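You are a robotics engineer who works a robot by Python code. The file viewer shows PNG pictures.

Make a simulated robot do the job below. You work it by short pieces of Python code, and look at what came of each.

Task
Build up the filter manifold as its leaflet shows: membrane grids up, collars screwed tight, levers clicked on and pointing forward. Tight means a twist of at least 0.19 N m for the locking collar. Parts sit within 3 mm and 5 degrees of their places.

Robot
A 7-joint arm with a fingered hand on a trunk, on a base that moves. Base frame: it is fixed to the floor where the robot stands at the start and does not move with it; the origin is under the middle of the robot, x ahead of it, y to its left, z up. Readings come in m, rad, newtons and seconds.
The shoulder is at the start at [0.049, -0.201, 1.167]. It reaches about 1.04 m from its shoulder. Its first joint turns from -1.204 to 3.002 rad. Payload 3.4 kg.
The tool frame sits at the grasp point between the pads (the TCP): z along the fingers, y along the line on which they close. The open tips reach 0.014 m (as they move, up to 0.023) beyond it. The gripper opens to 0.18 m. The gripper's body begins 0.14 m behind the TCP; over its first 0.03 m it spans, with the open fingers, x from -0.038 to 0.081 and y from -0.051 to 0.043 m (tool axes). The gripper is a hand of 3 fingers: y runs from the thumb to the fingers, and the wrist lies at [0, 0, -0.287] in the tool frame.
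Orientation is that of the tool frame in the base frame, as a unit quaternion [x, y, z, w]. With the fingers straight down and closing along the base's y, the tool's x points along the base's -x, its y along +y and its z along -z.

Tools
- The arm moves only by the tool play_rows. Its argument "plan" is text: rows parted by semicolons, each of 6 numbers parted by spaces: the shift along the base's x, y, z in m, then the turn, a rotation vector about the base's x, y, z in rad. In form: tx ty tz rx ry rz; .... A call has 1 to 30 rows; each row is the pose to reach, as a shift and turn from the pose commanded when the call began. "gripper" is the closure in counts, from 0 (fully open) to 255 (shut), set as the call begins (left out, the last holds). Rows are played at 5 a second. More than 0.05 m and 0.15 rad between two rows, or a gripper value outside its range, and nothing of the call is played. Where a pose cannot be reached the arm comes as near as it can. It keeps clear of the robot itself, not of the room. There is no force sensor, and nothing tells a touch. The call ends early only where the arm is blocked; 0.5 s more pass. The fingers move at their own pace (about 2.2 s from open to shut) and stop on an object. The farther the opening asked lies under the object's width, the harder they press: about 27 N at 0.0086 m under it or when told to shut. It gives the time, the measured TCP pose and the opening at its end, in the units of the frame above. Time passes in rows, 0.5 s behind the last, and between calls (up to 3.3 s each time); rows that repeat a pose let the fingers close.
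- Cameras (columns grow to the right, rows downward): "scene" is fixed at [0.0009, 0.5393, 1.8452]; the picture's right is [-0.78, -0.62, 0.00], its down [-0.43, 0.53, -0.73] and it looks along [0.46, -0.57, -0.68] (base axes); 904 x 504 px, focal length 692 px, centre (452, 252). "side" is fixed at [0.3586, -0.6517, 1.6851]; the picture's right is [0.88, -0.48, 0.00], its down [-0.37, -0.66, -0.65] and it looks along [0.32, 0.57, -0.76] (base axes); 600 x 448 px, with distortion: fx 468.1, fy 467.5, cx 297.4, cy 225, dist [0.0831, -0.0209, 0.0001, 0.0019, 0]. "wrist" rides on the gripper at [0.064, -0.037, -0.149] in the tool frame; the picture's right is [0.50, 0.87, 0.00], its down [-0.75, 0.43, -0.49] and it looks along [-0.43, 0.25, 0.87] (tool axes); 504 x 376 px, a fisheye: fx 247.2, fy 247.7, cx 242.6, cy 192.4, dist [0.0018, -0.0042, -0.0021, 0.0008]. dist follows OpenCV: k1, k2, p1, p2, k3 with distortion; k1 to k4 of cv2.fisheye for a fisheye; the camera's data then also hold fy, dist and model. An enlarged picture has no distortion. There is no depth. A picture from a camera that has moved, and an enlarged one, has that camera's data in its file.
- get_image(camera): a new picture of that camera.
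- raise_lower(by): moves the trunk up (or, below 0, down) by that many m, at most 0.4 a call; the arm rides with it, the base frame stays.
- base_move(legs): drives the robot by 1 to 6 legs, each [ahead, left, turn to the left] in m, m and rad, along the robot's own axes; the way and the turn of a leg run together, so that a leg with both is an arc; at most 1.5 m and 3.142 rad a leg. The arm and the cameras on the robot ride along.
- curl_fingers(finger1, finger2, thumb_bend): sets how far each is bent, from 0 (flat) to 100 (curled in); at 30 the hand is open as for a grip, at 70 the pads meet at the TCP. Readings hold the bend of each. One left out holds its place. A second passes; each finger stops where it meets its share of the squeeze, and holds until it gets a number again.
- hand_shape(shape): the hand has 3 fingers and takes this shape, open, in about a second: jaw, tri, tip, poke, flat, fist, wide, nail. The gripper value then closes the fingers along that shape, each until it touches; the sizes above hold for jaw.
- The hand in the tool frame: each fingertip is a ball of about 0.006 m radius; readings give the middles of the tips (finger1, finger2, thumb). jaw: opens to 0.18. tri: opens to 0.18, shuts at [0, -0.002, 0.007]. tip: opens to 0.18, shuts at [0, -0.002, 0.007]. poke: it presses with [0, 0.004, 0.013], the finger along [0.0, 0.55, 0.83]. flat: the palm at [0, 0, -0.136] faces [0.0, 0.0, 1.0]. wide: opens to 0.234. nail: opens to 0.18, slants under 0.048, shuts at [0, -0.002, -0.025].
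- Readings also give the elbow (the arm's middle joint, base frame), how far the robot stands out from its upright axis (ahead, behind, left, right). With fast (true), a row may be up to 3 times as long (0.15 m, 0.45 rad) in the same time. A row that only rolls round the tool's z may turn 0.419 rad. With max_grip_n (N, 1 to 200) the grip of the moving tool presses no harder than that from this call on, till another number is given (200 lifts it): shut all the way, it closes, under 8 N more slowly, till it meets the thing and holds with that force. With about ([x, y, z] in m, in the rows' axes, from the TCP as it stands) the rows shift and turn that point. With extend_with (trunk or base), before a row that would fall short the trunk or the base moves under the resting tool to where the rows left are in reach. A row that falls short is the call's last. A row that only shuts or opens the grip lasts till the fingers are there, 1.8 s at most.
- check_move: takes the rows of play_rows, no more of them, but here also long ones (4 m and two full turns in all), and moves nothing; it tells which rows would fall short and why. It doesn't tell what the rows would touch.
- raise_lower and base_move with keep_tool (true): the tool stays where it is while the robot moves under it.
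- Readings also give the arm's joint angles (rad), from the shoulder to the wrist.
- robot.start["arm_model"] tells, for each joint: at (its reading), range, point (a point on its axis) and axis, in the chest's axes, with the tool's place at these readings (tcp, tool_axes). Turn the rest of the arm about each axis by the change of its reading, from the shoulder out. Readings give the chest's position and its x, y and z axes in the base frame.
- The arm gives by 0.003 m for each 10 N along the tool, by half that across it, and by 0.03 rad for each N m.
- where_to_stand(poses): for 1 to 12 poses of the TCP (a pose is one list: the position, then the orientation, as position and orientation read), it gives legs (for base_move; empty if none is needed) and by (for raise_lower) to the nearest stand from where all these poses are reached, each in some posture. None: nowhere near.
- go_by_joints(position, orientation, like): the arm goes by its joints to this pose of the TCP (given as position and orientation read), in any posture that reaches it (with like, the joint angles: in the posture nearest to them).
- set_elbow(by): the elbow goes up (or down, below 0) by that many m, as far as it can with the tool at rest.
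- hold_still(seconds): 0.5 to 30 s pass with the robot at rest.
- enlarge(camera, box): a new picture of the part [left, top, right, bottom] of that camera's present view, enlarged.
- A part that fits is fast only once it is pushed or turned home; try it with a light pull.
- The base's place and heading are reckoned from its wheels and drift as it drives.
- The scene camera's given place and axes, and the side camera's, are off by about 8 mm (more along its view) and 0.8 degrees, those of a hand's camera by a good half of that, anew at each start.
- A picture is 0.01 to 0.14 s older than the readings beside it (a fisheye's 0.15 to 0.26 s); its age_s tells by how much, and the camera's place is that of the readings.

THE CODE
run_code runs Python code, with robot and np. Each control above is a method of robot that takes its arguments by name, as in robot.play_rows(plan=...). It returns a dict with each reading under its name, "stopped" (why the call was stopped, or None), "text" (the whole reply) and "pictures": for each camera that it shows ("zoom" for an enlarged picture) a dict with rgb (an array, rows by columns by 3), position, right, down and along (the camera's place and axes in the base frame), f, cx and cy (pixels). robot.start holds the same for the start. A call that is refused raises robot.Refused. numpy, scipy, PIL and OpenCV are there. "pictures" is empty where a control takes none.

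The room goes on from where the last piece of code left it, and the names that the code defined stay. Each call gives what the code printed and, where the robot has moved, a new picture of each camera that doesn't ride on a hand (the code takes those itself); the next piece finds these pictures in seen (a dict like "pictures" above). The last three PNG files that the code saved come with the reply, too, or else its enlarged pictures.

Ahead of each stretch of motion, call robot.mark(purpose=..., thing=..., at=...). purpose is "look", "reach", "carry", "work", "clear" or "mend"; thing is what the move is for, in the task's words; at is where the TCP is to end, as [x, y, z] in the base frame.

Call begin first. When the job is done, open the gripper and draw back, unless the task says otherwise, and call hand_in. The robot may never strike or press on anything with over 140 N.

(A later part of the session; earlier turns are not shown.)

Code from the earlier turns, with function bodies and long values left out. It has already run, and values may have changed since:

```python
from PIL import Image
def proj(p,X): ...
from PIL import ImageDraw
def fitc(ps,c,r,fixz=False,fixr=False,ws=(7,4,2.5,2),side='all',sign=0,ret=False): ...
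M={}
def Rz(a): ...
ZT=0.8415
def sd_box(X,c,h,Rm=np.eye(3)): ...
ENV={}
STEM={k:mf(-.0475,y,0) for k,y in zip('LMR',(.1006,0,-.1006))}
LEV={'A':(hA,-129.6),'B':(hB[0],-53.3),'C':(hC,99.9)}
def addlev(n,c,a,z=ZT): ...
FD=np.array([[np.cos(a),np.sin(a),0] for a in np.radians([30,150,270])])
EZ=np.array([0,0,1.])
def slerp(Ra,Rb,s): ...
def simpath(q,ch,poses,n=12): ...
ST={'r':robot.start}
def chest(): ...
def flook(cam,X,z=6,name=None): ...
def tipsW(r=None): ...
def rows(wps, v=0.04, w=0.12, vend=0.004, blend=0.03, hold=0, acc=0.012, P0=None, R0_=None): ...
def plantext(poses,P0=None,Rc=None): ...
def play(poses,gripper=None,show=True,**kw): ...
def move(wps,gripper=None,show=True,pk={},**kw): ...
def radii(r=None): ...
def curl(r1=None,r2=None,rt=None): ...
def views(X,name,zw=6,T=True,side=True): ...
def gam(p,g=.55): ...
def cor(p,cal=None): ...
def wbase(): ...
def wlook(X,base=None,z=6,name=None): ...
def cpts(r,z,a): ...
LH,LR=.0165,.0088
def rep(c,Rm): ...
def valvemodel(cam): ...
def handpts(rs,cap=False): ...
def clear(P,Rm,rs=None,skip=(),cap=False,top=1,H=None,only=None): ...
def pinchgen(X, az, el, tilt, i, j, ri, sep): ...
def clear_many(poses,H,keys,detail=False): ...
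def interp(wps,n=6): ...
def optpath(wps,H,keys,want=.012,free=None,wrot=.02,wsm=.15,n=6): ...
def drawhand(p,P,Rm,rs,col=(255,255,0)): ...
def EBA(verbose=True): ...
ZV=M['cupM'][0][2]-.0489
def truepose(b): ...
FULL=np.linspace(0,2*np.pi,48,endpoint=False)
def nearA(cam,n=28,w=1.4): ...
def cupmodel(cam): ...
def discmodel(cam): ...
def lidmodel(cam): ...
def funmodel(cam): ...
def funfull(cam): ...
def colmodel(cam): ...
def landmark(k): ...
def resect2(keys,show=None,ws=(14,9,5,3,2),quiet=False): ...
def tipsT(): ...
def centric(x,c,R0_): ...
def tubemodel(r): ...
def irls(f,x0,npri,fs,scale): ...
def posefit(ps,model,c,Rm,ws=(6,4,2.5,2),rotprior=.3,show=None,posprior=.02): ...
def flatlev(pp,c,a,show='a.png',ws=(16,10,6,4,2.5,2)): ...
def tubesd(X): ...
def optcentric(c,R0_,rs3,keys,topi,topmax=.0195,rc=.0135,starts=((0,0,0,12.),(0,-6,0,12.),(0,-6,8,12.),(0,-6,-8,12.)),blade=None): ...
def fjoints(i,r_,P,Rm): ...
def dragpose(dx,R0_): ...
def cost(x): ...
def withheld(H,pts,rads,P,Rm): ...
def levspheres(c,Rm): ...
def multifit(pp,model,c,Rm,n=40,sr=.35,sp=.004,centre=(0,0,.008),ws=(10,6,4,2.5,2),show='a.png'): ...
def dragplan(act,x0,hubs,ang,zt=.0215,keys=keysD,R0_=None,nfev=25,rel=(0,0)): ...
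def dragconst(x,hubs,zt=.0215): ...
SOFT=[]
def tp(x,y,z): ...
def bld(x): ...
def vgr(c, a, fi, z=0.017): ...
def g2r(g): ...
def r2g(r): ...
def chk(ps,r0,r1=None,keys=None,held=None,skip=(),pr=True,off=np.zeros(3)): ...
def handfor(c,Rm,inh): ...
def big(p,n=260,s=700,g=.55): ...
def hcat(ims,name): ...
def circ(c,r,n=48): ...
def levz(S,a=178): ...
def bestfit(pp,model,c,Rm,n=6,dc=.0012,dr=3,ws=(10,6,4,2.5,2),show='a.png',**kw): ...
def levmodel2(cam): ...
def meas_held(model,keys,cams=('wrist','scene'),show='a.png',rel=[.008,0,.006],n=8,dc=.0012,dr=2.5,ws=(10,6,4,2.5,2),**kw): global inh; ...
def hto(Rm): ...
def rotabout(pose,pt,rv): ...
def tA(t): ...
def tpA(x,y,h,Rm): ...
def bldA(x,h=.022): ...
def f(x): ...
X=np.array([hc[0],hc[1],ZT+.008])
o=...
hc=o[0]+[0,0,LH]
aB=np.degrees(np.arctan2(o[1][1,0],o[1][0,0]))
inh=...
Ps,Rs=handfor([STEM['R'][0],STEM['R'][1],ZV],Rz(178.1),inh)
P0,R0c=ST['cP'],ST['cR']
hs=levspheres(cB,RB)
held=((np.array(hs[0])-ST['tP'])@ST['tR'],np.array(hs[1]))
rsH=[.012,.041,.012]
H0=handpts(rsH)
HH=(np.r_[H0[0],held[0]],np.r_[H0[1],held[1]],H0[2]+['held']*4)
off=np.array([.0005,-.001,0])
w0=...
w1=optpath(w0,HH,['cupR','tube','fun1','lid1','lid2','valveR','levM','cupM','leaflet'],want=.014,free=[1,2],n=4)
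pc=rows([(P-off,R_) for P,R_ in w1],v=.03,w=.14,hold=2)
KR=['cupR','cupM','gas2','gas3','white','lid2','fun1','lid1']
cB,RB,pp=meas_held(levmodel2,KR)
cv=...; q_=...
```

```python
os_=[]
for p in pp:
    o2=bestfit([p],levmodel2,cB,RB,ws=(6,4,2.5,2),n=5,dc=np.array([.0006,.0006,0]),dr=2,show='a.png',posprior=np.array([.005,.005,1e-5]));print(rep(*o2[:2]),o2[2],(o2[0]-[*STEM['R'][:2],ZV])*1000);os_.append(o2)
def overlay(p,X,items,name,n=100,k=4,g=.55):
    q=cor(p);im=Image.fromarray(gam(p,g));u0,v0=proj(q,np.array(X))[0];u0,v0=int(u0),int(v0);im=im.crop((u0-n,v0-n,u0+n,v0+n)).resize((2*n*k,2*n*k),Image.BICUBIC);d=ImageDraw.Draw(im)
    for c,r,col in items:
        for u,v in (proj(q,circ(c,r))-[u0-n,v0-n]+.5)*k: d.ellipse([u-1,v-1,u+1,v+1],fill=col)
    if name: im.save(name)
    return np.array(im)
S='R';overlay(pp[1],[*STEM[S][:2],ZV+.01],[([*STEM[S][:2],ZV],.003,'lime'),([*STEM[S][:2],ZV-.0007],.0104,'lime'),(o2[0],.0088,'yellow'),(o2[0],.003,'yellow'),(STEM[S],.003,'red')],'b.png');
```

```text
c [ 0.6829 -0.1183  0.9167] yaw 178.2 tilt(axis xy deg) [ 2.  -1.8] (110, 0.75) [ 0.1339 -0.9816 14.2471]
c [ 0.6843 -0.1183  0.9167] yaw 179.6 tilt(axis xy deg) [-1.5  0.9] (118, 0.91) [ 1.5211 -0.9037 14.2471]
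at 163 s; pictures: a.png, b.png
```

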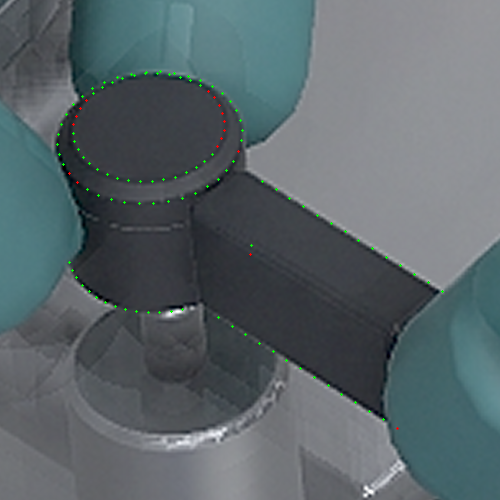

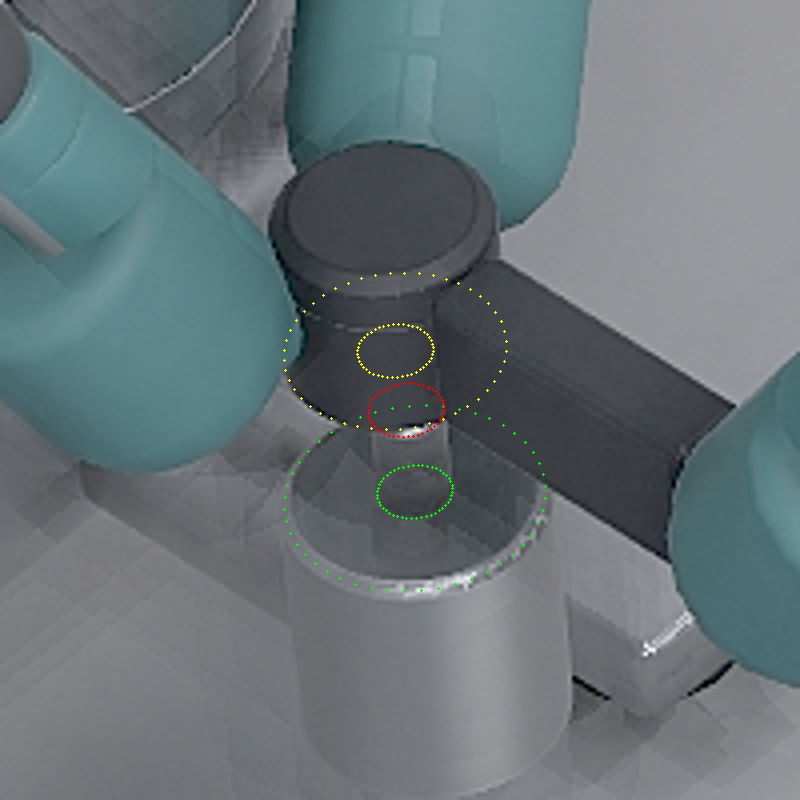

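```python
P1=ST['cP']+[-.0007,.0006,0]
robot.mark(purpose='work',thing='third lever, slide it onto the right stem',at=[float(v) for v in P1-[0,0,.014]])
move([(P1-[0,0,.002],ST['cR']),(P1-[0,0,.0135],ST['cR'])],v=.003,acc=.003,vend=.002,blend=.001,hold=1)
print(ST['r']['fingertips'])
def levz(S,a=178,z0=0):
    c=np.array([*STEM[S][:2],ZV+z0]);p=flook('scene',c+[-.008,0,.006]);o=bestfit([p],levmodel2,c,Rz(a),n=4,dc=np.array([0,0,.0015]),dr=1,ws=(8,5,3,2),posprior=np.array([2e-4,2e-4,.02]),rotprior=np.array([.03,.03,.2]),show='a.png');print('lever over seat mm',round((o[0][2]-ZV)*1000,1),rep(*o[:2]),o[2]);return p,o
pA,o=levz('R',178,.002)
```

```text
t 164.6 stop None P [ 0.6847 -0.1147  0.9193] open 0.0063 bend [67.0, 54.0, 67.0] q [2.0, 0.52, -1.93, 1.56, -1.27, 1.39, -0.08] | err mm [-0.4  0.9  1. ] deg [0.24 0.01 0.14]
[[0.0108, 0.0064, 0.0082], [-0.0354, 0.0221, 0.0082], [0.0, -0.0127, 0.0073]]
lever over seat mm 1.7 c [ 0.6829 -0.1172  0.9041] yaw -179.3 tilt(axis xy deg) [-2.   0.4] (116, 0.91)
at 165 s; pictures: scene, side, a.png
```

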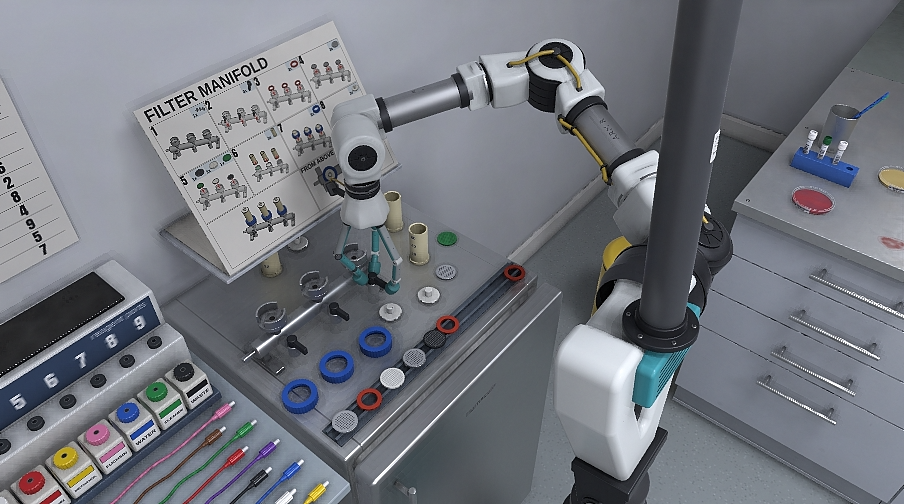

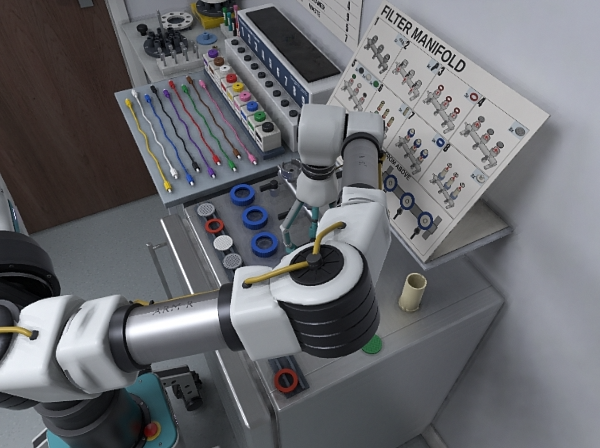

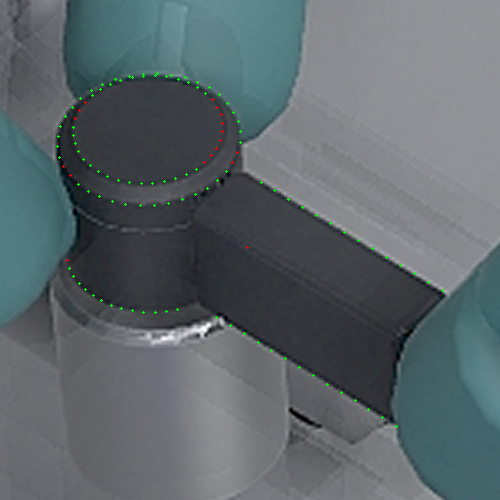

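```python
addlev('levR',STEM['R'],178.3,ZV+.002)
off=np.array([.0006,-.0012,.0006]);Pg,Rt=vgr(STEM['R'],178.1,1,z=ZV-ZT+.0155);dT=Rt@FD[2]
hubtop=np.array([*STEM['R'][:2],ZV-.0004+LH+.006]);Z0=hubtop-Rt@(FD[2]*.0215+EZ*.007)-off
robot.mark(purpose='work',thing='third lever, press it home with the thumb',at=[float(v) for v in Z0])
curl(.021,.048,.021)
P0=ST['cP']
ps_=rows([(np.array([P0[0],P0[1],Z0[2]+.009]),Rt),(Z0+[0,0,.010],Rt),(Z0+[0,0,-.009],Rt)],v=.006,acc=.005,vend=.002,blend=.005)
chk(ps_,[.021,.048,.021],off=off)
play(ps_);print(ST['r']['fingertips'],tipsW()[2]-hubtop)
move([(Z0+[0,0,.008],Rt)],v=.008,acc=.006,vend=.004)
pA,o=levz('R')
```

```text
t 165.6 stop None P [ 0.6851 -0.1144  0.9191] open 0.0242 bend [63.0, 51.0, 63.0] q [2.0, 0.52, -1.93, 1.56, -1.27, 1.39, -0.08] | err mm [0.  1.2 0.8] deg [0.24 0.01 0.14]
{'finger1': 63.6, 'finger2': 51.5, 'thumb_bend': 63.6} (array([0.023 , 0.0489, 0.0224]), array([0.0072, 0.0077, 0.0069]))
4 levR f1c | 5 levR f1c | 6 cupR f0c | 7 cupR f2c | 8 cupR f2c | 7 levR f2c | 7 levR f2c | 6 levR f2c | 2 levR f2c | -4 levR f2c | -10 levR f2c | -11 levR f2c
t 168.6 stop None P [ 0.6716 -0.1322  0.9333] open 0.0221 bend [63.0, 51.0, 65.0] q [2.02, 0.59, -1.91, 1.63, -1.29, 1.4, -0.05] | err mm [ 0.8  2.2 11.3] deg [ 1.04 -0.54  0.1 ]
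[[0.0191, 0.0111, 0.0071], [-0.0426, 0.024, 0.0077], [0.0001, -0.021, 0.0078]] [0.0001 0.0031 0.0014]
t 169.7 stop None P [ 0.6716 -0.1351  0.9383] open 0.0248 bend [63.0, 51.0, 63.0] q [2.04, 0.58, -1.91, 1.62, -1.28, 1.43, -0.05] | err mm [ 0.8 -0.7 -0.7] deg [0.36 0.02 0.1 ]
lever over seat mm -0.5 c [ 0.6827 -0.1175  0.902 ] yaw -178.3 tilt(axis xy deg) [-0.7  0.4] (91, 0.76)
at 170 s; pictures: scene, side, a.png
```

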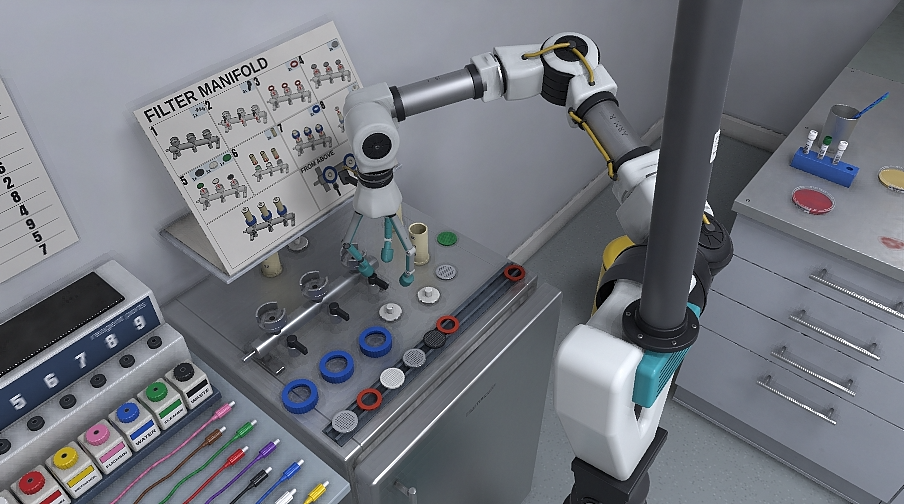

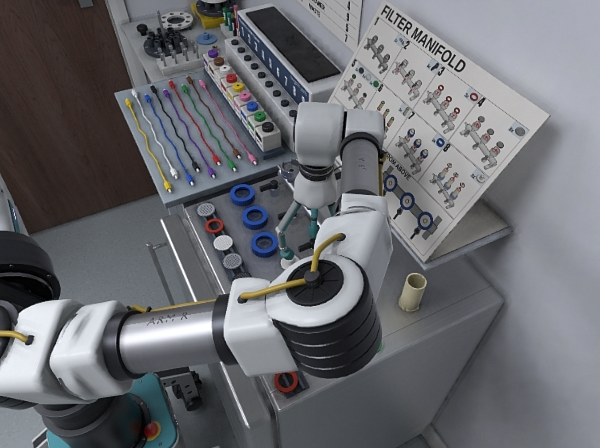

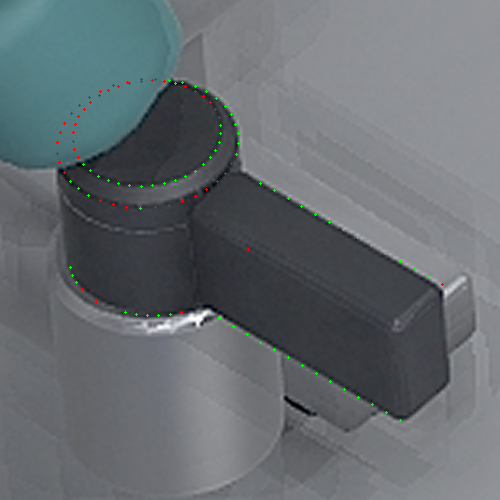

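```python
resect2(KR)
def levyaw(S,a=178.5,show='a.png',cams=('wrist','scene')):
    c=np.array([*STEM[S][:2],ZV-.0003]);X=c+[-.014,0,.008];out=[];ims=[]
    for cam in cams:
        p=wlook(X,z=5) if cam=='wrist' else flook(cam,X)
        o=bestfit([p],levmodel2,c,Rz(a),n=3,dc=np.array([.0003,.0003,0]),dr=.0001,ws=(8,5,3,2),posprior=np.array([2e-3,2e-3,1e-5]),rotprior=np.array([1e-4,1e-4,.2]),show='t.png');print(S,cam,rep(*o[:2]),o[2]);ims.append(np.array(Image.open('t.png')))
    hcat(ims,show)
levyaw('M',show='b.png');levyaw('R',180,show='c.png',cams=('wrist','scene'))
```

```text
resect ['cupR 42/68', 'cupM 63/68', 'gas2 23/48', 'gas3 0/48', 'white 22/48', 'lid2 40/48', 'fun1 46/48', 'lid1 31/48'] true-cmd mm [ 2.5 -2.4 -1.6] deg [0.35 0.26 0.26] true-read [ 1.7 -1.7 -1. ]
M wrist c [ 0.6857 -0.0171  0.9022] yaw 175.5 tilt(axis xy deg) [ 0. -0.] (111, 0.88)
M scene c [ 0.6859 -0.0173  0.9022] yaw 178.5 tilt(axis xy deg) [-0.  0.] (112, 0.71)
R wrist c [ 0.6826 -0.1174  0.9022] yaw 179.2 tilt(axis xy deg) [0. 0.] (88, 0.61)
R scene c [ 0.6822 -0.1172  0.9022] yaw -178.7 tilt(axis xy deg) [0. 0.] (91, 0.79)
at 170 s; pictures: b.png, t.png, c.png
```

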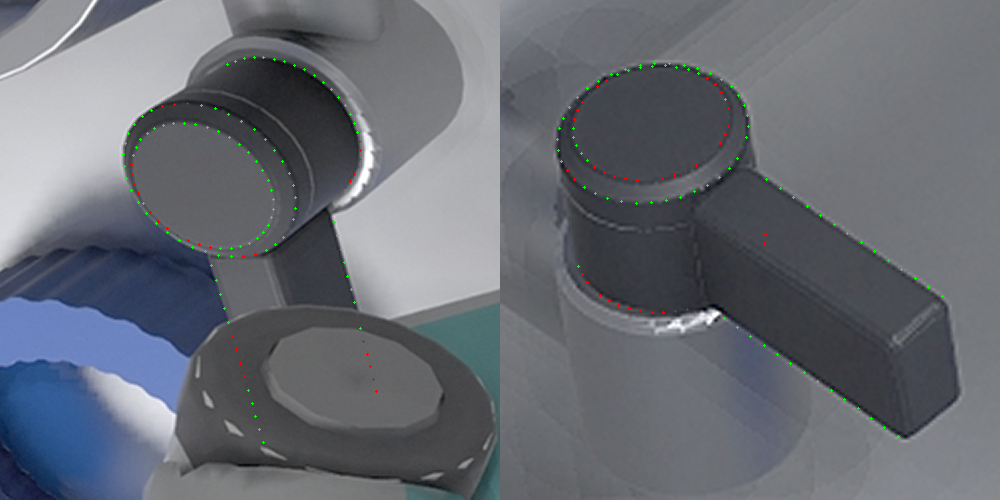

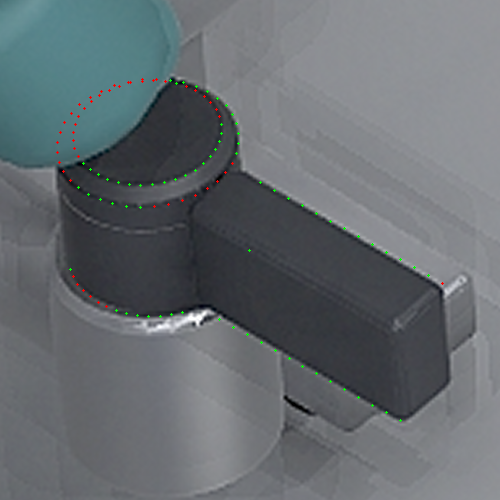

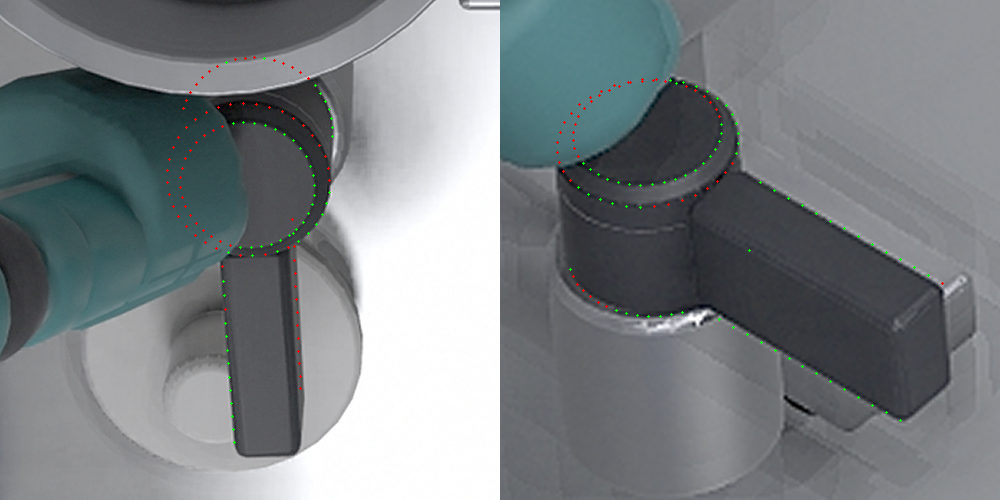

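```python
off=np.array([.0012,-.0016,0.]);Pg,Rg=vgr(STEM['R'],180,1,z=ZV-ZT+.0155);addlev('levR',STEM['R'],180.3,ZV)
ps_=rows([(Pg-off+[-.001,-.001,.022],Rg),(Pg-off,Rg)],v=.012,acc=.006,vend=.003,blend=.006)
chk(ps_,[.021,.048,.021],off=off)
robot.mark(purpose='work',thing='third lever, try it with a light pull',at=[float(v) for v in Pg])
play(ps_,max_grip_n=12)
curl(.0115,.039,.0115);print(ST['r']['fingertips']);z1=ST['P'][2]
move([(ST['cP']+[0,0,.0035],Rg)],v=.002,acc=.002,vend=.002,hold=1)
print(ST['r']['fingertips'],ST['P'][2]-z1);pA,o=levz('R',180);resect2(KR);levyaw('R',180,show='c.png')
```

```text
7 levR f2c | 9 levR f2c | 9 levR f2c | 6 levR f2c | 6 levR f2c | 6 levR f2c
t 171.4 stop None P [ 0.6823 -0.1148  0.9184] open 0.0241 bend [63.0, 51.0, 63.0] q [2.01, 0.52, -1.93, 1.57, -1.28, 1.39, -0.08] | err mm [0.7 1.  0.4] deg [ 0.06  0.22 -0.02]
t 172.7 stop None P [ 0.6828 -0.1151  0.9179] open 0.0087 bend [67.0, 55.0, 66.0] q [2.01, 0.52, -1.93, 1.57, -1.28, 1.39, -0.08] | err mm [ 1.2  0.7 -0.1] deg [ 0.06  0.22 -0.02]
{'finger1': 67.8, 'finger2': 55.5, 'thumb_bend': 67.8} (array([0.0138, 0.0412, 0.0132]), array([0.008 , 0.0074, 0.0076]))
[[0.012, 0.0068, 0.008], [-0.0353, 0.0213, 0.0074], [0.0005, -0.0132, 0.0076]]
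t 173.5 stop None P [ 0.682  -0.1156  0.9195] open 0.0089 bend [67.0, 55.0, 67.0] q [2.01, 0.52, -1.93, 1.57, -1.28, 1.4, -0.08] | err mm [ 0.4  0.2 -2. ] deg [ 0.09  0.33 -0.02]
[[0.0122, 0.007, 0.0068], [-0.0353, 0.0213, 0.0074], [0.0005, -0.0132, 0.0076]] 0.0015999999999999348
lever over seat mm -0.0 c [ 0.6827 -0.1174  0.9024] yaw -178.6 tilt(axis xy deg) [-1.2  0.9] (117, 0.86)
resect ['cupR 50/68', 'cupM 58/68', 'gas2 34/48', 'gas3 15/48', 'white 14/48', 'lid2 46/48', 'fun1 46/48', 'lid1 29/48'] true-cmd mm [ 1.3 -1.9 -2.4] deg [0.13 0.4  0.13] true-read [ 0.9 -2.1 -0.5]
R wrist c [ 0.6826 -0.1173  0.9022] yaw -179.9 tilt(axis xy deg) [ 0. -0.] (94, 0.71)
R scene c [ 0.6827 -0.1174  0.9022] yaw -179.2 tilt(axis xy deg) [-0.  0.] (118, 0.76)
at 173 s; pictures: scene, side, a.png, t.png, c.png
```

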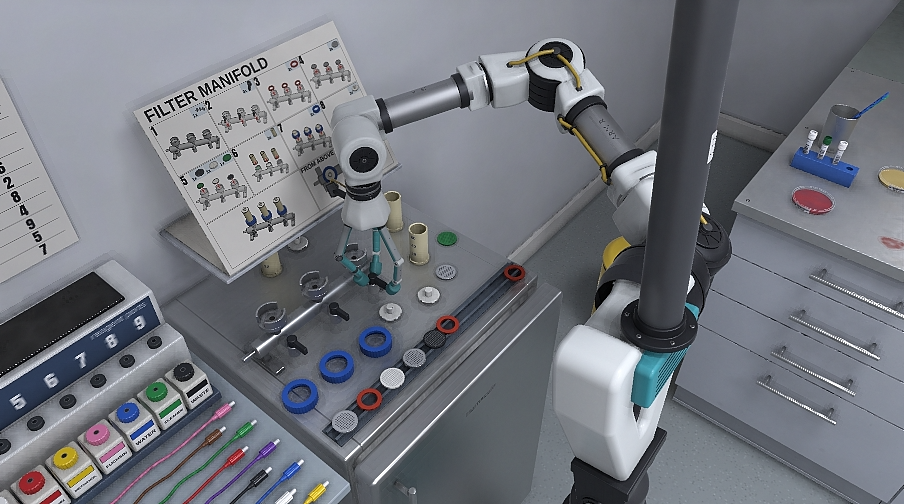

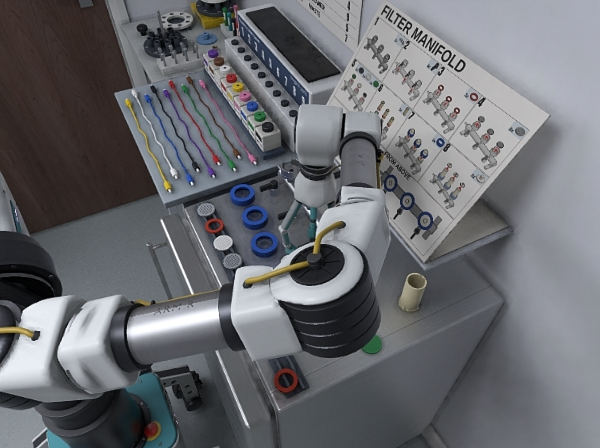

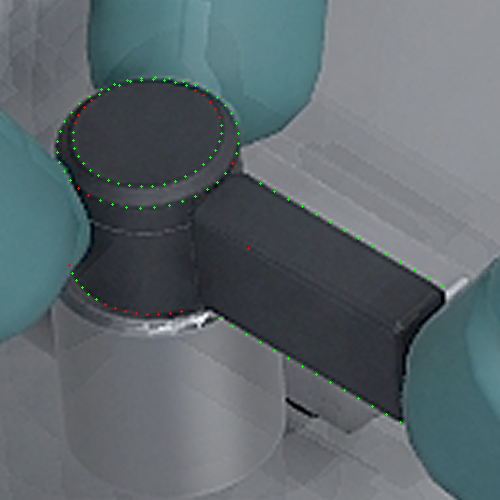

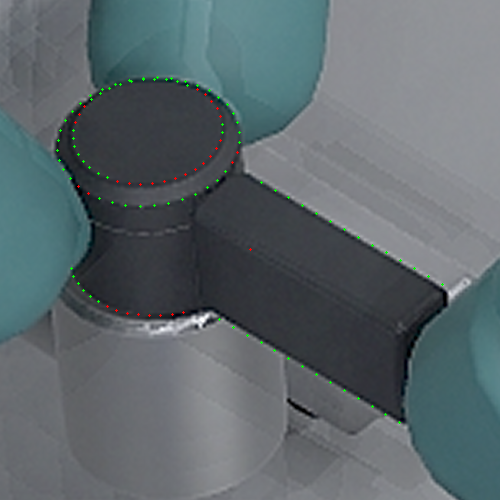

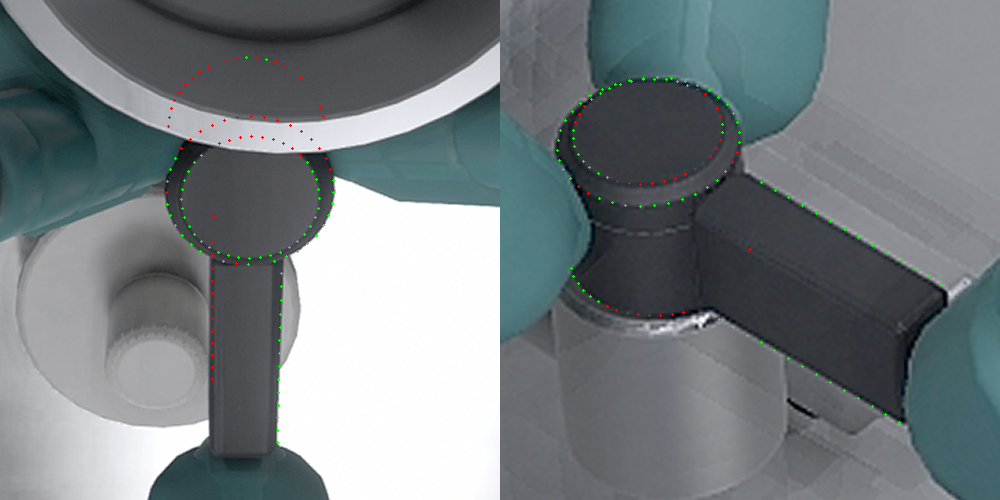

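```python
LEV['R']=(np.array([*STEM['R'][:2],ZV-.0003+LH]),180.4);LEV.pop('C',None)
for k in M: print(k,M[k][0],round(M[k][1],4))
ims=[]
for k in ('gas1','gas2','gas3'):
    X=M[k][0];ims.append(np.concatenate([big(flook('scene',X),240,480,.6),big(flook('side',X),240,480,.6)],0))
hcat(ims,'a.png')
hcat([gam(wlook(M[k][0],z=4),.6) for k in ('gas1','black','gas3')],'b.png')
```

```text
gas1 [0.5251 0.0691 0.867 ] 0.0211
gas2 [ 0.5224 -0.1439  0.8668] 0.0211
gas3 [ 0.5002 -0.3358  0.8667] 0.0211
green [ 0.6795 -0.3447  0.8543] 0.0212
sup1 [0.5276 0.1256 0.8656] 0.0212
white [0.5233 0.0121 0.8669] 0.0211
sup2 [ 0.5209 -0.0451  0.8664] 0.0205
black [ 0.522  -0.1003  0.867 ] 0.0212
sup3 [ 0.6184 -0.2621  0.8532] 0.0205
col1 [0.6257 0.1342 0.8687] 0.0298
col2 [0.6204 0.0507 0.8687] 0.0298
col3 [ 0.6042 -0.0336  0.8687] 0.0298
fun1 [ 0.6893 -0.262   0.9325] 0.019
cupL [0.7362 0.0813 0.9514] 0.0254
cupM [ 0.7329 -0.0187  0.9514] 0.0254
cupR [ 0.7297 -0.1189  0.9513] 0.0254
valveL [0.6899 0.0823 0.9016] 0.01
valveM [ 0.6864 -0.0171  0.9013] 0.0107
valveR [ 0.6825 -0.1174  0.9022] 0.0103
lid1 [ 0.6317 -0.1061  0.8606] 0.0214
lid2 [ 0.6016 -0.1852  0.8606] 0.0214
lid3 [ 0.9164 -0.1331  0.8602] 0.0214
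fun2 [ 0.7998 -0.3083  0.9322] 0.019
fun3 [ 0.9064 -0.0501  0.85  ] 0.0212
fub1 [ 0.6893 -0.262   0.9325] 0.019
fub2 [ 0.7998 -0.3083  0.9322] 0.019
fub3 [ 0.9064 -0.0501  0.85  ] 0.0212
at 173 s; pictures: a.png, b.png
```

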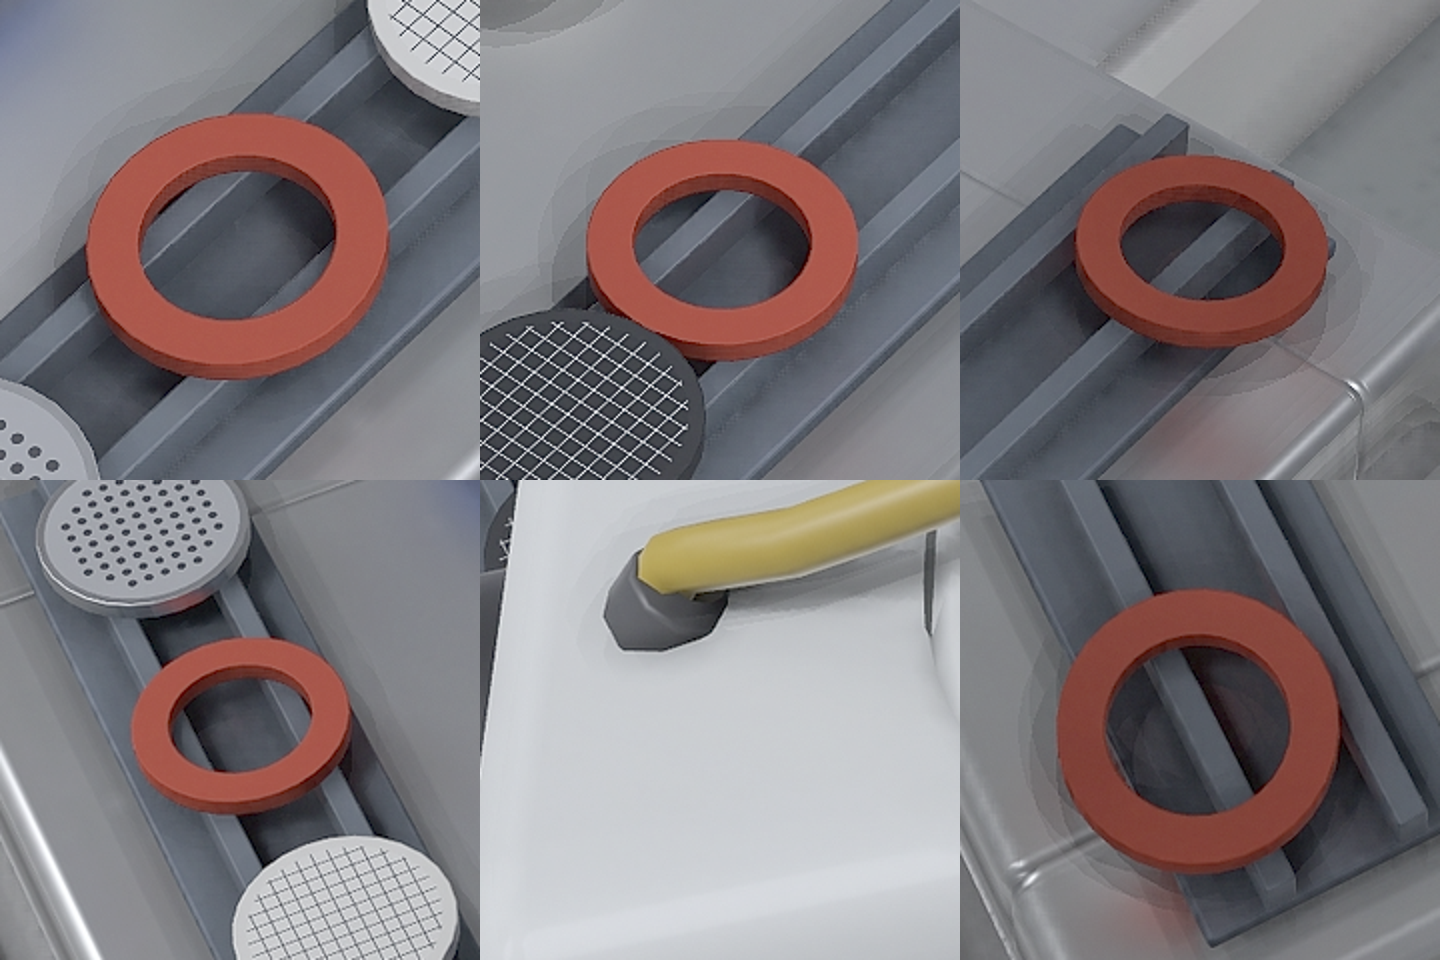

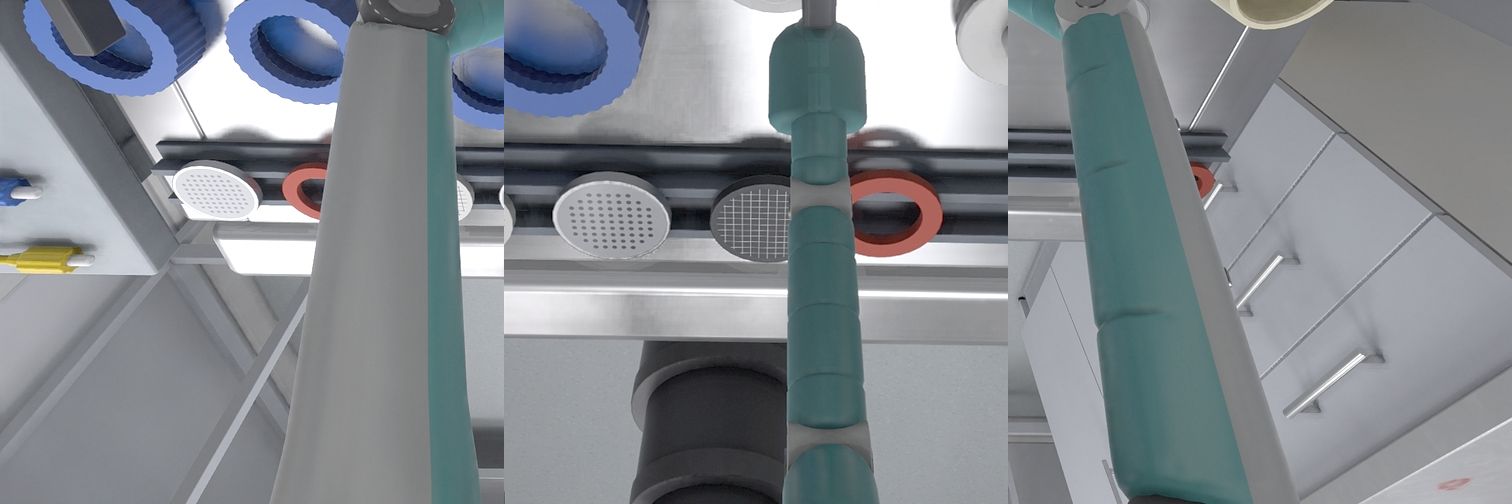

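```python
def gasmodel(cam): return [cpts(.02115,0,FULL),cpts(.0139,0,FULL)]
for k in ('gas1','gas2','gas3'):
    X=M[k][0];ps=[flook('scene',X),flook('side',X)] if k!='gas2' else [flook('scene',X),wlook(X,z=4)]
    print(k,fitc(ps,X,.0139,ws=(5,3,2)),fitc(ps,X,.02115,ws=(4,3,2)))
ZR=.8628
def railx(y): return .5228+.039*(y)
X=M['gas3'][0];ims=[]
for cam,X in (('side',M['gas3'][0]),('side',M['gas1'][0]),('scene',M['gas2'][0]),('scene',M['gas1'][0])):
    p=flook(cam,X);q=cor(p);n=120;k=2;im=Image.fromarray(gam(p,.5));u0,v0=proj(q,np.array(X))[0].astype(int);im=im.crop((u0-n,v0-n,u0+n,v0+n)).resize((2*n*k,2*n*k),Image.BICUBIC);d=ImageDraw.Draw(im)
    for o_ in (-.0127,-.0083,.0083,.0127):
        ys=X[1]+np.linspace(-.05,.05,41)
        for u,v in (proj(q,np.c_[railx(ys)+o_,ys,ZR+0*ys])-[u0-n,v0-n]+.5)*k: d.ellipse([u-1,v-1,u+1,v+1],fill='yellow')
    ims.append(np.array(im))
hcat(ims,'a.png')
```

```text
Traceback (most recent call last):
  File "code161", line 4, in <module>
    print(k,fitc(ps,X,.0139,ws=(5,3,2)),fitc(ps,X,.02115,ws=(4,3,2)))
            ~~~~^^^^^^^^^^^^^^^^^^^^^^^
  File "code15", line 35, in fitc
    E=[edges(p,q,c,r,arcs(q,c,side),w,sign=sign) for p,q in zip(ps,qs)]
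       ~~~~~^^^^^^^^^^^^^^^^^^^^^^^^^^^^^^^^^^^^
  File "code15", line 4, in edges
    uv=proj(q,circ(c,r,ang)); t=proj(q,circ(c,r,ang+1e-3))-uv; t/=np.linalg.norm(t,axis=1)[:,None]
              ~~~~^^^^^^^^^
  File "code107", line 3, in circ
    def circ(c,r,n=48): a=np.linspace(0,2*np.pi,n,endpoint=False);return np.array(c)+np.c_[r*np.cos(a),r*np.sin(a),0*a]
                          ~~~~~~~~~~~^^^^^^^^^^^^^^^^^^^^^^^^^^^^
TypeError: only integer scalar arrays can be converted to a scalar index
at 173 s; pictures: 1072_zoom.png, 1073_zoom.png
```

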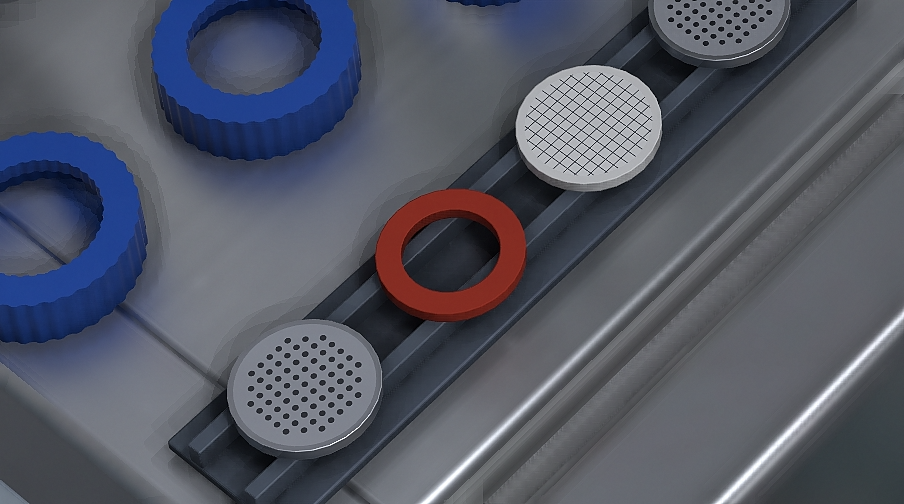

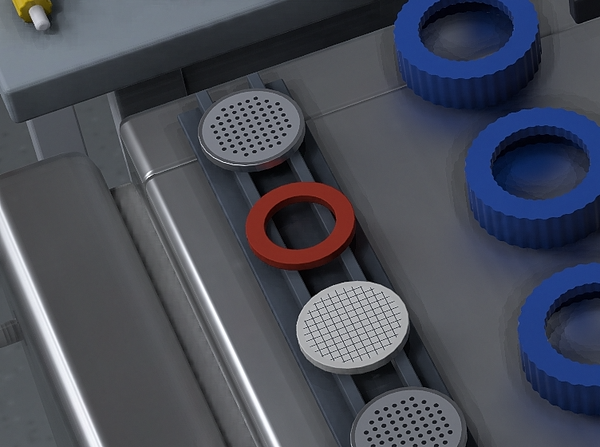

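```python
def circ(c,r,a=48):
    if np.isscalar(a): a=np.linspace(0,2*np.pi,a,endpoint=False)
    return np.array(c)+np.c_[r*np.cos(a),r*np.sin(a),0*a]
import types;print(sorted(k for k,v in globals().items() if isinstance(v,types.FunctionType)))
for k in ('gas1','gas2','gas3'):
    X=M[k][0];ps=[flook('scene',X),flook('side',X)] if k!='gas2' else [flook('scene',X),wlook(X,z=4)]
    print(k,fitc(ps,X,.0139,ws=(5,3,2)),fitc(ps,X,.02115,ws=(4,3,2)))
ZR=.8628
def railx(y): return .5228+.039*(y)
X=M['gas3'][0];ims=[]
for cam,X in (('side',M['gas3'][0]),('side',M['gas1'][0]),('scene',M['gas2'][0]),('scene',M['gas1'][0])):
    p=flook(cam,X);q=cor(p);n=120;k=2;im=Image.fromarray(gam(p,.5));u0,v0=proj(q,np.array(X))[0].astype(int);im=im.crop((u0-n,v0-n,u0+n,v0+n)).resize((2*n*k,2*n*k),Image.BICUBIC);d=ImageDraw.Draw(im)
    for o_ in (-.0127,-.0083,.0083,.0127):
        ys=X[1]+np.linspace(-.05,.05,41)
        for u,v in (proj(q,np.c_[railx(ys)+o_,ys,ZR+0*ys])-[u0-n,v0-n]+.5)*k: d.ellipse([u-1,v-1,u+1,v+1],fill='yellow')
    ims.append(np.array(im))
hcat(ims,'a.png')
```

```text
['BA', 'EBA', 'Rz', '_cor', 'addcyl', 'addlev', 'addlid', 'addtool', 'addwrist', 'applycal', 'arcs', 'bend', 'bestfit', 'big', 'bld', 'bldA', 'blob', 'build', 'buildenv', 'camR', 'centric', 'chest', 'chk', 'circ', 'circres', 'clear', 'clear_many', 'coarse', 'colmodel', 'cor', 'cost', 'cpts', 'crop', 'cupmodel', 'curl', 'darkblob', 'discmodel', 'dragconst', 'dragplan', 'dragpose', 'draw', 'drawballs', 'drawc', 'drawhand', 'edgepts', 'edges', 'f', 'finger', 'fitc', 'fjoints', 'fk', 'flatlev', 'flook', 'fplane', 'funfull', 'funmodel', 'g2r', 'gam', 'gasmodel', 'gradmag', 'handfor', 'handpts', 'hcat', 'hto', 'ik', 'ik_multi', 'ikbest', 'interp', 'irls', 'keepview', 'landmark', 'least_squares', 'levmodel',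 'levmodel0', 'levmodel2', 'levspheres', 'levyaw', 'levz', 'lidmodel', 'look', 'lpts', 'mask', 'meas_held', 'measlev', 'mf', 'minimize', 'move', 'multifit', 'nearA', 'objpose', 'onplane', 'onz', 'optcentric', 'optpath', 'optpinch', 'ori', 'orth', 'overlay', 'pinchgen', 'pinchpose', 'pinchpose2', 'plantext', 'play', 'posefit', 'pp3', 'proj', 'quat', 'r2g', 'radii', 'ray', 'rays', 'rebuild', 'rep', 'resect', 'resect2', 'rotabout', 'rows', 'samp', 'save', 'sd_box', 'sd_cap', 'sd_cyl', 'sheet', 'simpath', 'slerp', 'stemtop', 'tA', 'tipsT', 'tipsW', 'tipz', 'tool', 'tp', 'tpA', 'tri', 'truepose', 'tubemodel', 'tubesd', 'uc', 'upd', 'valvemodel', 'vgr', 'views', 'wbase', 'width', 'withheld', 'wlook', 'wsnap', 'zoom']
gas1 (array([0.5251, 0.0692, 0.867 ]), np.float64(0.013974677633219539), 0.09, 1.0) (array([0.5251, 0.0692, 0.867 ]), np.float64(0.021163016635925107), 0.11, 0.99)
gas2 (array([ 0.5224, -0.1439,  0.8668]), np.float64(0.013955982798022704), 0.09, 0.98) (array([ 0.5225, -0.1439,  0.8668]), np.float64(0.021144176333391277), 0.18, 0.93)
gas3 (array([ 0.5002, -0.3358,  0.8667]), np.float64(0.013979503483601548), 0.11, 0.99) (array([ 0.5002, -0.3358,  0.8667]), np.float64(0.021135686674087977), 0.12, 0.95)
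at 173 s; pictures: a.png
```

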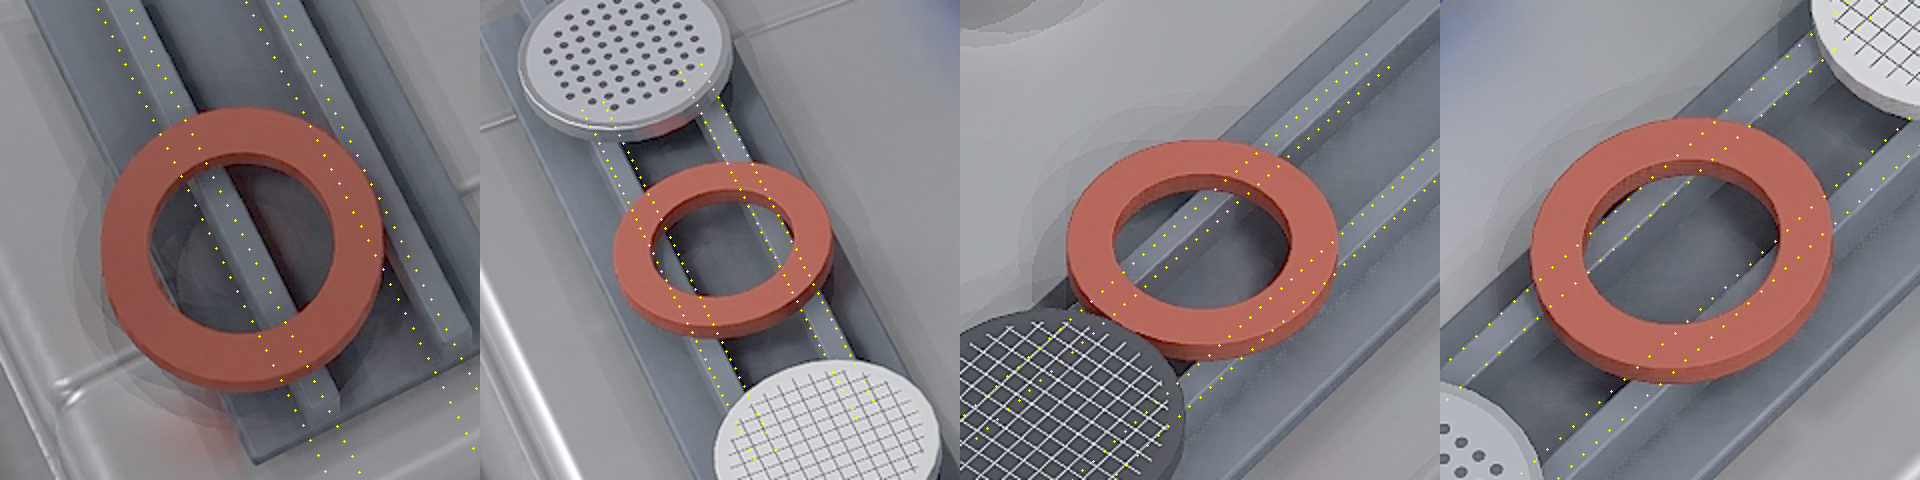

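```python
def railx(y): return .5229+.034*y
RRL=Rz(-np.degrees(.034))
def railsd(X): return np.minimum(np.minimum(*[sd_box(X,np.array([railx(-.106)+o,-.106,(ZR+ZT)/2]),np.array([.002,.257,(ZR-ZT)/2]),RRL) for o in (-.0105,.0105)]),sd_box(X,np.array([railx(-.106),-.106,ZT+.0015]),np.array([.022,.257,.0015]),RRL))
ENV['rail']=railsd
def gasmodel(cam): return [cpts(.02115,0,FULL),cpts(.01397,0,FULL)]
RB_=.02115+.006
def gripradii(Rm,d,Rc=RB_):
    # hand axis lies at d (world xy) from the disc's middle
    out=[]
    for i in range(3):
        u=(Rm@FD[i])[:2];b=u@d;out.append(-b+np.sqrt(b*b-d@d+Rc*Rc))
    return np.array(out)
def solvegrip(k,a=178.1,zc=-.0012,pre=.0045,want=.003,pr=True):
    c=M[k][0];_,Rm=vgr(c,a,1);keys=[n for n in ENV if n!=k and n!='table' and ENV[n](c[None])[0]<.12];best=[]
    for dx in np.arange(-.011,.0111,.001):
        for dy in np.arange(-.006,.0061,.002):
            d=np.array([dx,dy]);rs=gripradii(Rm,d);P=np.array([c[0]+dx,c[1]+dy,c[2]+zc+.0073])
            cl=min(clear_many([(P,Rm)],handpts(r),keys,True)[0] for r in (rs-.001,rs+pre))
            s=min(cl[0],want*1000+3*(cl[1] in SOFT))-3*(cl[1] in SOFT)*0
            best.append((min(cl[0],want*1000)-np.hypot(dx,dy)*100,dx,dy,rs,cl))
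    best.sort(key=lambda b:-b[0]);b=best[0]
    if pr: print(k,'d',np.round(b[1:3],4),'r',b[3].round(4),b[4])
    return np.array(b[1:3]),b[3]
print(SOFT)
G={k:solvegrip(k) for k in ('gas3','gas2','gas1')}
for k,S in (('gas3','R'),('gas2','M'),('gas1','L')):
    d,rs=G[k];c=M['cup'+S][0];P,Rm=vgr(c[:2]+d,178.1,1,z=c[2]-ZT+.0133)
    print(k,clear(P,Rm,rs+.0045,top=3,skip=('cup'+S,)))
    P0,_=vgr(M[k][0][:2]+d,178.1,1,z=.0232);print(robot.check_move(plan=plantext([(ST['cP']+[0,0,.05],Rm),(P0+[0,0,.04],Rm),(P0,Rm)]))['text'].split('\n')[0])
    simpath(np.array(ST['r']['joint angles']),chest(),[(k,P0,Rm)])
```

```text
[]
gas3 d [-0.004  0.   ] r [0.0288 0.0232 0.0291] (1.8, 'rail', 'f0c')
gas2 d [ 0.007 -0.002] r [0.0216 0.0342 0.0242] (3.7, 'black', 'f2c')
gas1 d [0.011 0.   ] r [0.0202 0.0381 0.0197] (2.3, 'rail', 'f2c')
gas3 [(0.02586, 'shelf', 'f2b'), (0.02969, 'leaflet', 'f2b'), (0.03333, 'levR', 'f1c')]
every row is in reach
   gas3 [ 2.13  1.35 -2.07  2.22 -1.53  1.47 -0.17] 0.0 [ 0.29 -0.62  1.19]
gas2 [(0.01618, 'shelf', 'f2b'), (0.02001, 'leaflet', 'f2b'), (0.03376, 'levM', 'f1c')]
every row is in reach
   gas2 [ 2.04  0.72 -1.99  2.1  -1.42  1.28  0.29] 0.0 [ 0.47 -0.48  1.26]
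gas1 [(0.01337, 'shelf', 'f0b'), (0.01706, 'leaflet', 'f0b'), (0.0337, 'levL', 'f1c')]
every row is in reach
   gas1 [ 1.98  0.13 -1.9   1.73 -1.3   1.25  0.49] 0.0 [ 0.55 -0.27  1.26]
at 173 s; pictures: scene, side
```

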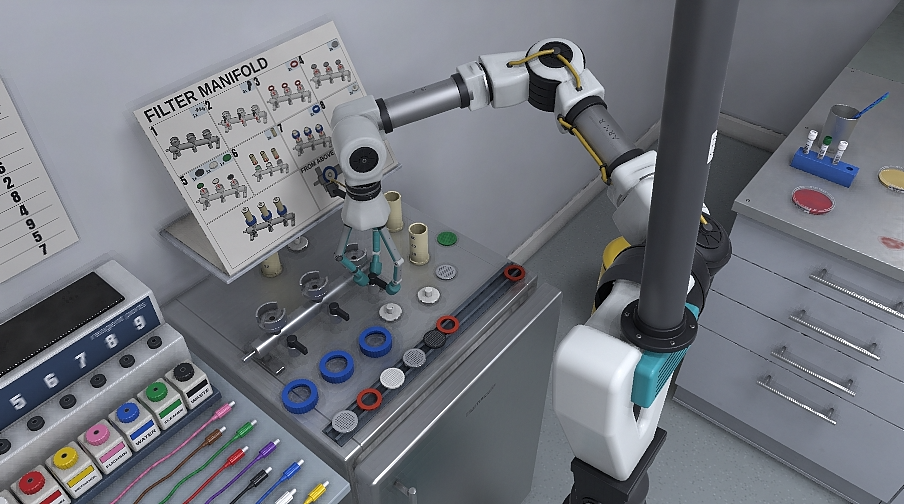

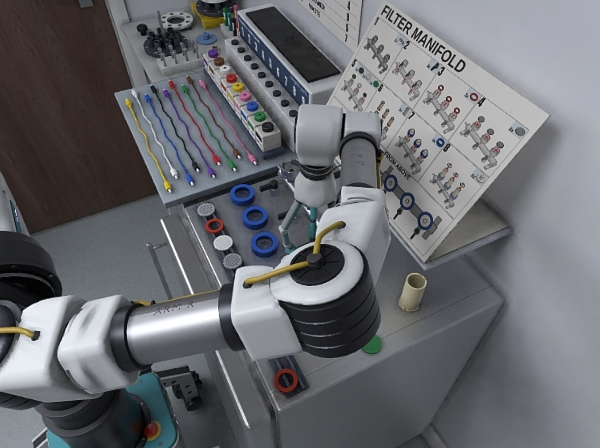

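```python
_lm=landmark
def landmark(k):
    if k.startswith('gas'): return gasmodel,M[k][0],np.eye(3),.0212
    return _lm(k)
STATIC=['cupL','cupM','cupR','gas1','gas2','gas3','white','black','green','lid1','lid2','fun1','fun2','levL','levM','levR']
def visible(keys=None,skip=(),n=8):
    b=cor(wbase());out=[];H=handpts(radii()[0],cap=True);Xh=H[0]@ST['R'].T+ST['P']
    for k in keys or STATIC:
        if k in skip: continue
        mod,c,Rm,rad=landmark(k);X=c+(Rm@[.012,0,.008] if k.startswith('lev') else 0);v=X-b['position'];d=np.linalg.norm(v);u_,v_=proj(b,X)[0]
        if not(25<u_<479 and 15<v_<361 and v@b['along']>.5*d): continue
        pts=circ(X,rad,12)-b['position'];L=np.linalg.norm(pts,axis=1);U=pts/L[:,None];t=(Xh-b['position'])@U.T
        dist=np.sqrt(np.maximum(0,(np.linalg.norm(Xh-b['position'],axis=1)**2)[:,None]-t**2));occ=((dist<H[1][:,None]+.002)&(t>.03)&(t<L[None])).any(0).mean()
        if occ<.5: out.append((d*(1+occ),k))
    return [k for _,k in sorted(out)[:n]]
def fitdisc(pp,model,c,Rm=np.eye(3),flat=False,show='a.png',n=3,dc=.001,ws=(12,7,4,2.5,2)):
    o=bestfit(pp,model,np.array(c),Rm,n=n,dc=dc,dr=1e-4,ws=ws,rotprior=np.array([1e-4,1e-4,1e-4] if flat else [.3,.3,1e-4]),show=show);print(rep(*o[:2]),o[2]);return o
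def grippose(k,d,c=None,zc=-.0012,a=178.1):
    c=M[k][0] if c is None else c;return vgr(c[:2]+d,a,1,z=c[2]-ZT+zc+.0073)
k='gas2';d,rs=G[k];Pg,Rg=grippose(k,d);P0=ST['cP']
robot.mark(purpose='clear',thing='third lever',at=[float(v) for v in P0+[0,0,.03]])
curl(rs[0]+.0045,.048,rs[2]+.0045)
off=np.array([.0005,-.0005,0])
ps_=rows([(P0+[-.002,0,.028],Rg),(np.array([.60,-.13,.945]),Rg),(Pg-off+[.004,0,.045],Rg),(Pg-off+[0,0,.016],Rg)],v=.04,hold=0);chk(ps_,[rs[0]+.0045,.048,rs[2]+.0045])
robot.mark(purpose='reach',thing='first gasket',at=[float(v) for v in Pg])
play(ps_,max_grip_n=200);curl(None,rs[1]+.0045,None)
ks=visible();resect2(ks,show='c.png')
X=M[k][0];pp=[wlook(X,z=4.5),flook('scene',X)];o=fitdisc(pp,gasmodel,X,flat=True)
print(tipsT()-o[0]);ps=views(X,'b.png',zw=3.5)
```

```text
t 174.5 stop None P [ 0.6814 -0.1158  0.9223] open 0.0326 bend [61.0, 51.0, 60.0] q [2.02, 0.53, -1.93, 1.57, -1.27, 1.4, -0.08] | err mm [-0.2 -0.   0.8] deg [ 0.09  0.33 -0.02]
{'finger1': 61.3, 'finger2': 51.5, 'thumb_bend': 60.1} (array([0.0264, 0.0486, 0.0293]), array([0.0086, 0.0076, 0.0073]))
10 cupR f0c | 19 cupR f2c | 22 levR f2c | 32 levR f2c | 49 lid2 f0c | 41 gas2 f1c | 27 black f2c | 15 black f2c | 12 black f2c
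t 176.7 stop None P [ 0.5281 -0.1459  0.89  ] open 0.0328 bend [61.0, 51.0, 60.0] q [2.05, 0.71, -1.96, 2.1, -1.39, 1.32, 0.3] | err mm [-0.8 -0.5  1.1] deg [ 0.11 -0.03 -0.15]
t 177.6 stop None P [ 0.5283 -0.1459  0.89  ] open 0.0328 bend [61.0, 55.0, 60.0] q [2.05, 0.71, -1.96, 2.1, -1.39, 1.32, 0.3] | err mm [-0.6 -0.5  1.1] deg [ 0.11 -0.03 -0.15]
{'finger2': 55.7} (array([0.0264, 0.0407, 0.0293]), array([0.0086, 0.0082, 0.0073]))
resect ['lid2 42/48', 'lid1 47/48', 'gas2 83/96', 'gas3 94/96', 'gas1 94/96', 'white 45/48'] true-cmd mm [ 0.1 -1.6  2.3] deg [ 0.06  0.18 -0.07] true-read [ 0.8 -1.1  1.1]
c [ 0.5224 -0.1439  0.8669] yaw -0.0 tilt(axis xy deg) [-0. -0.] (190, 0.96)
[[ 0.0193 -0.0262  0.0156]
 [-0.0341 -0.0021  0.0162]
 [ 0.0218  0.022   0.0169]]
at 178 s; pictures: scene, side, c.png, a.png, b.png
```

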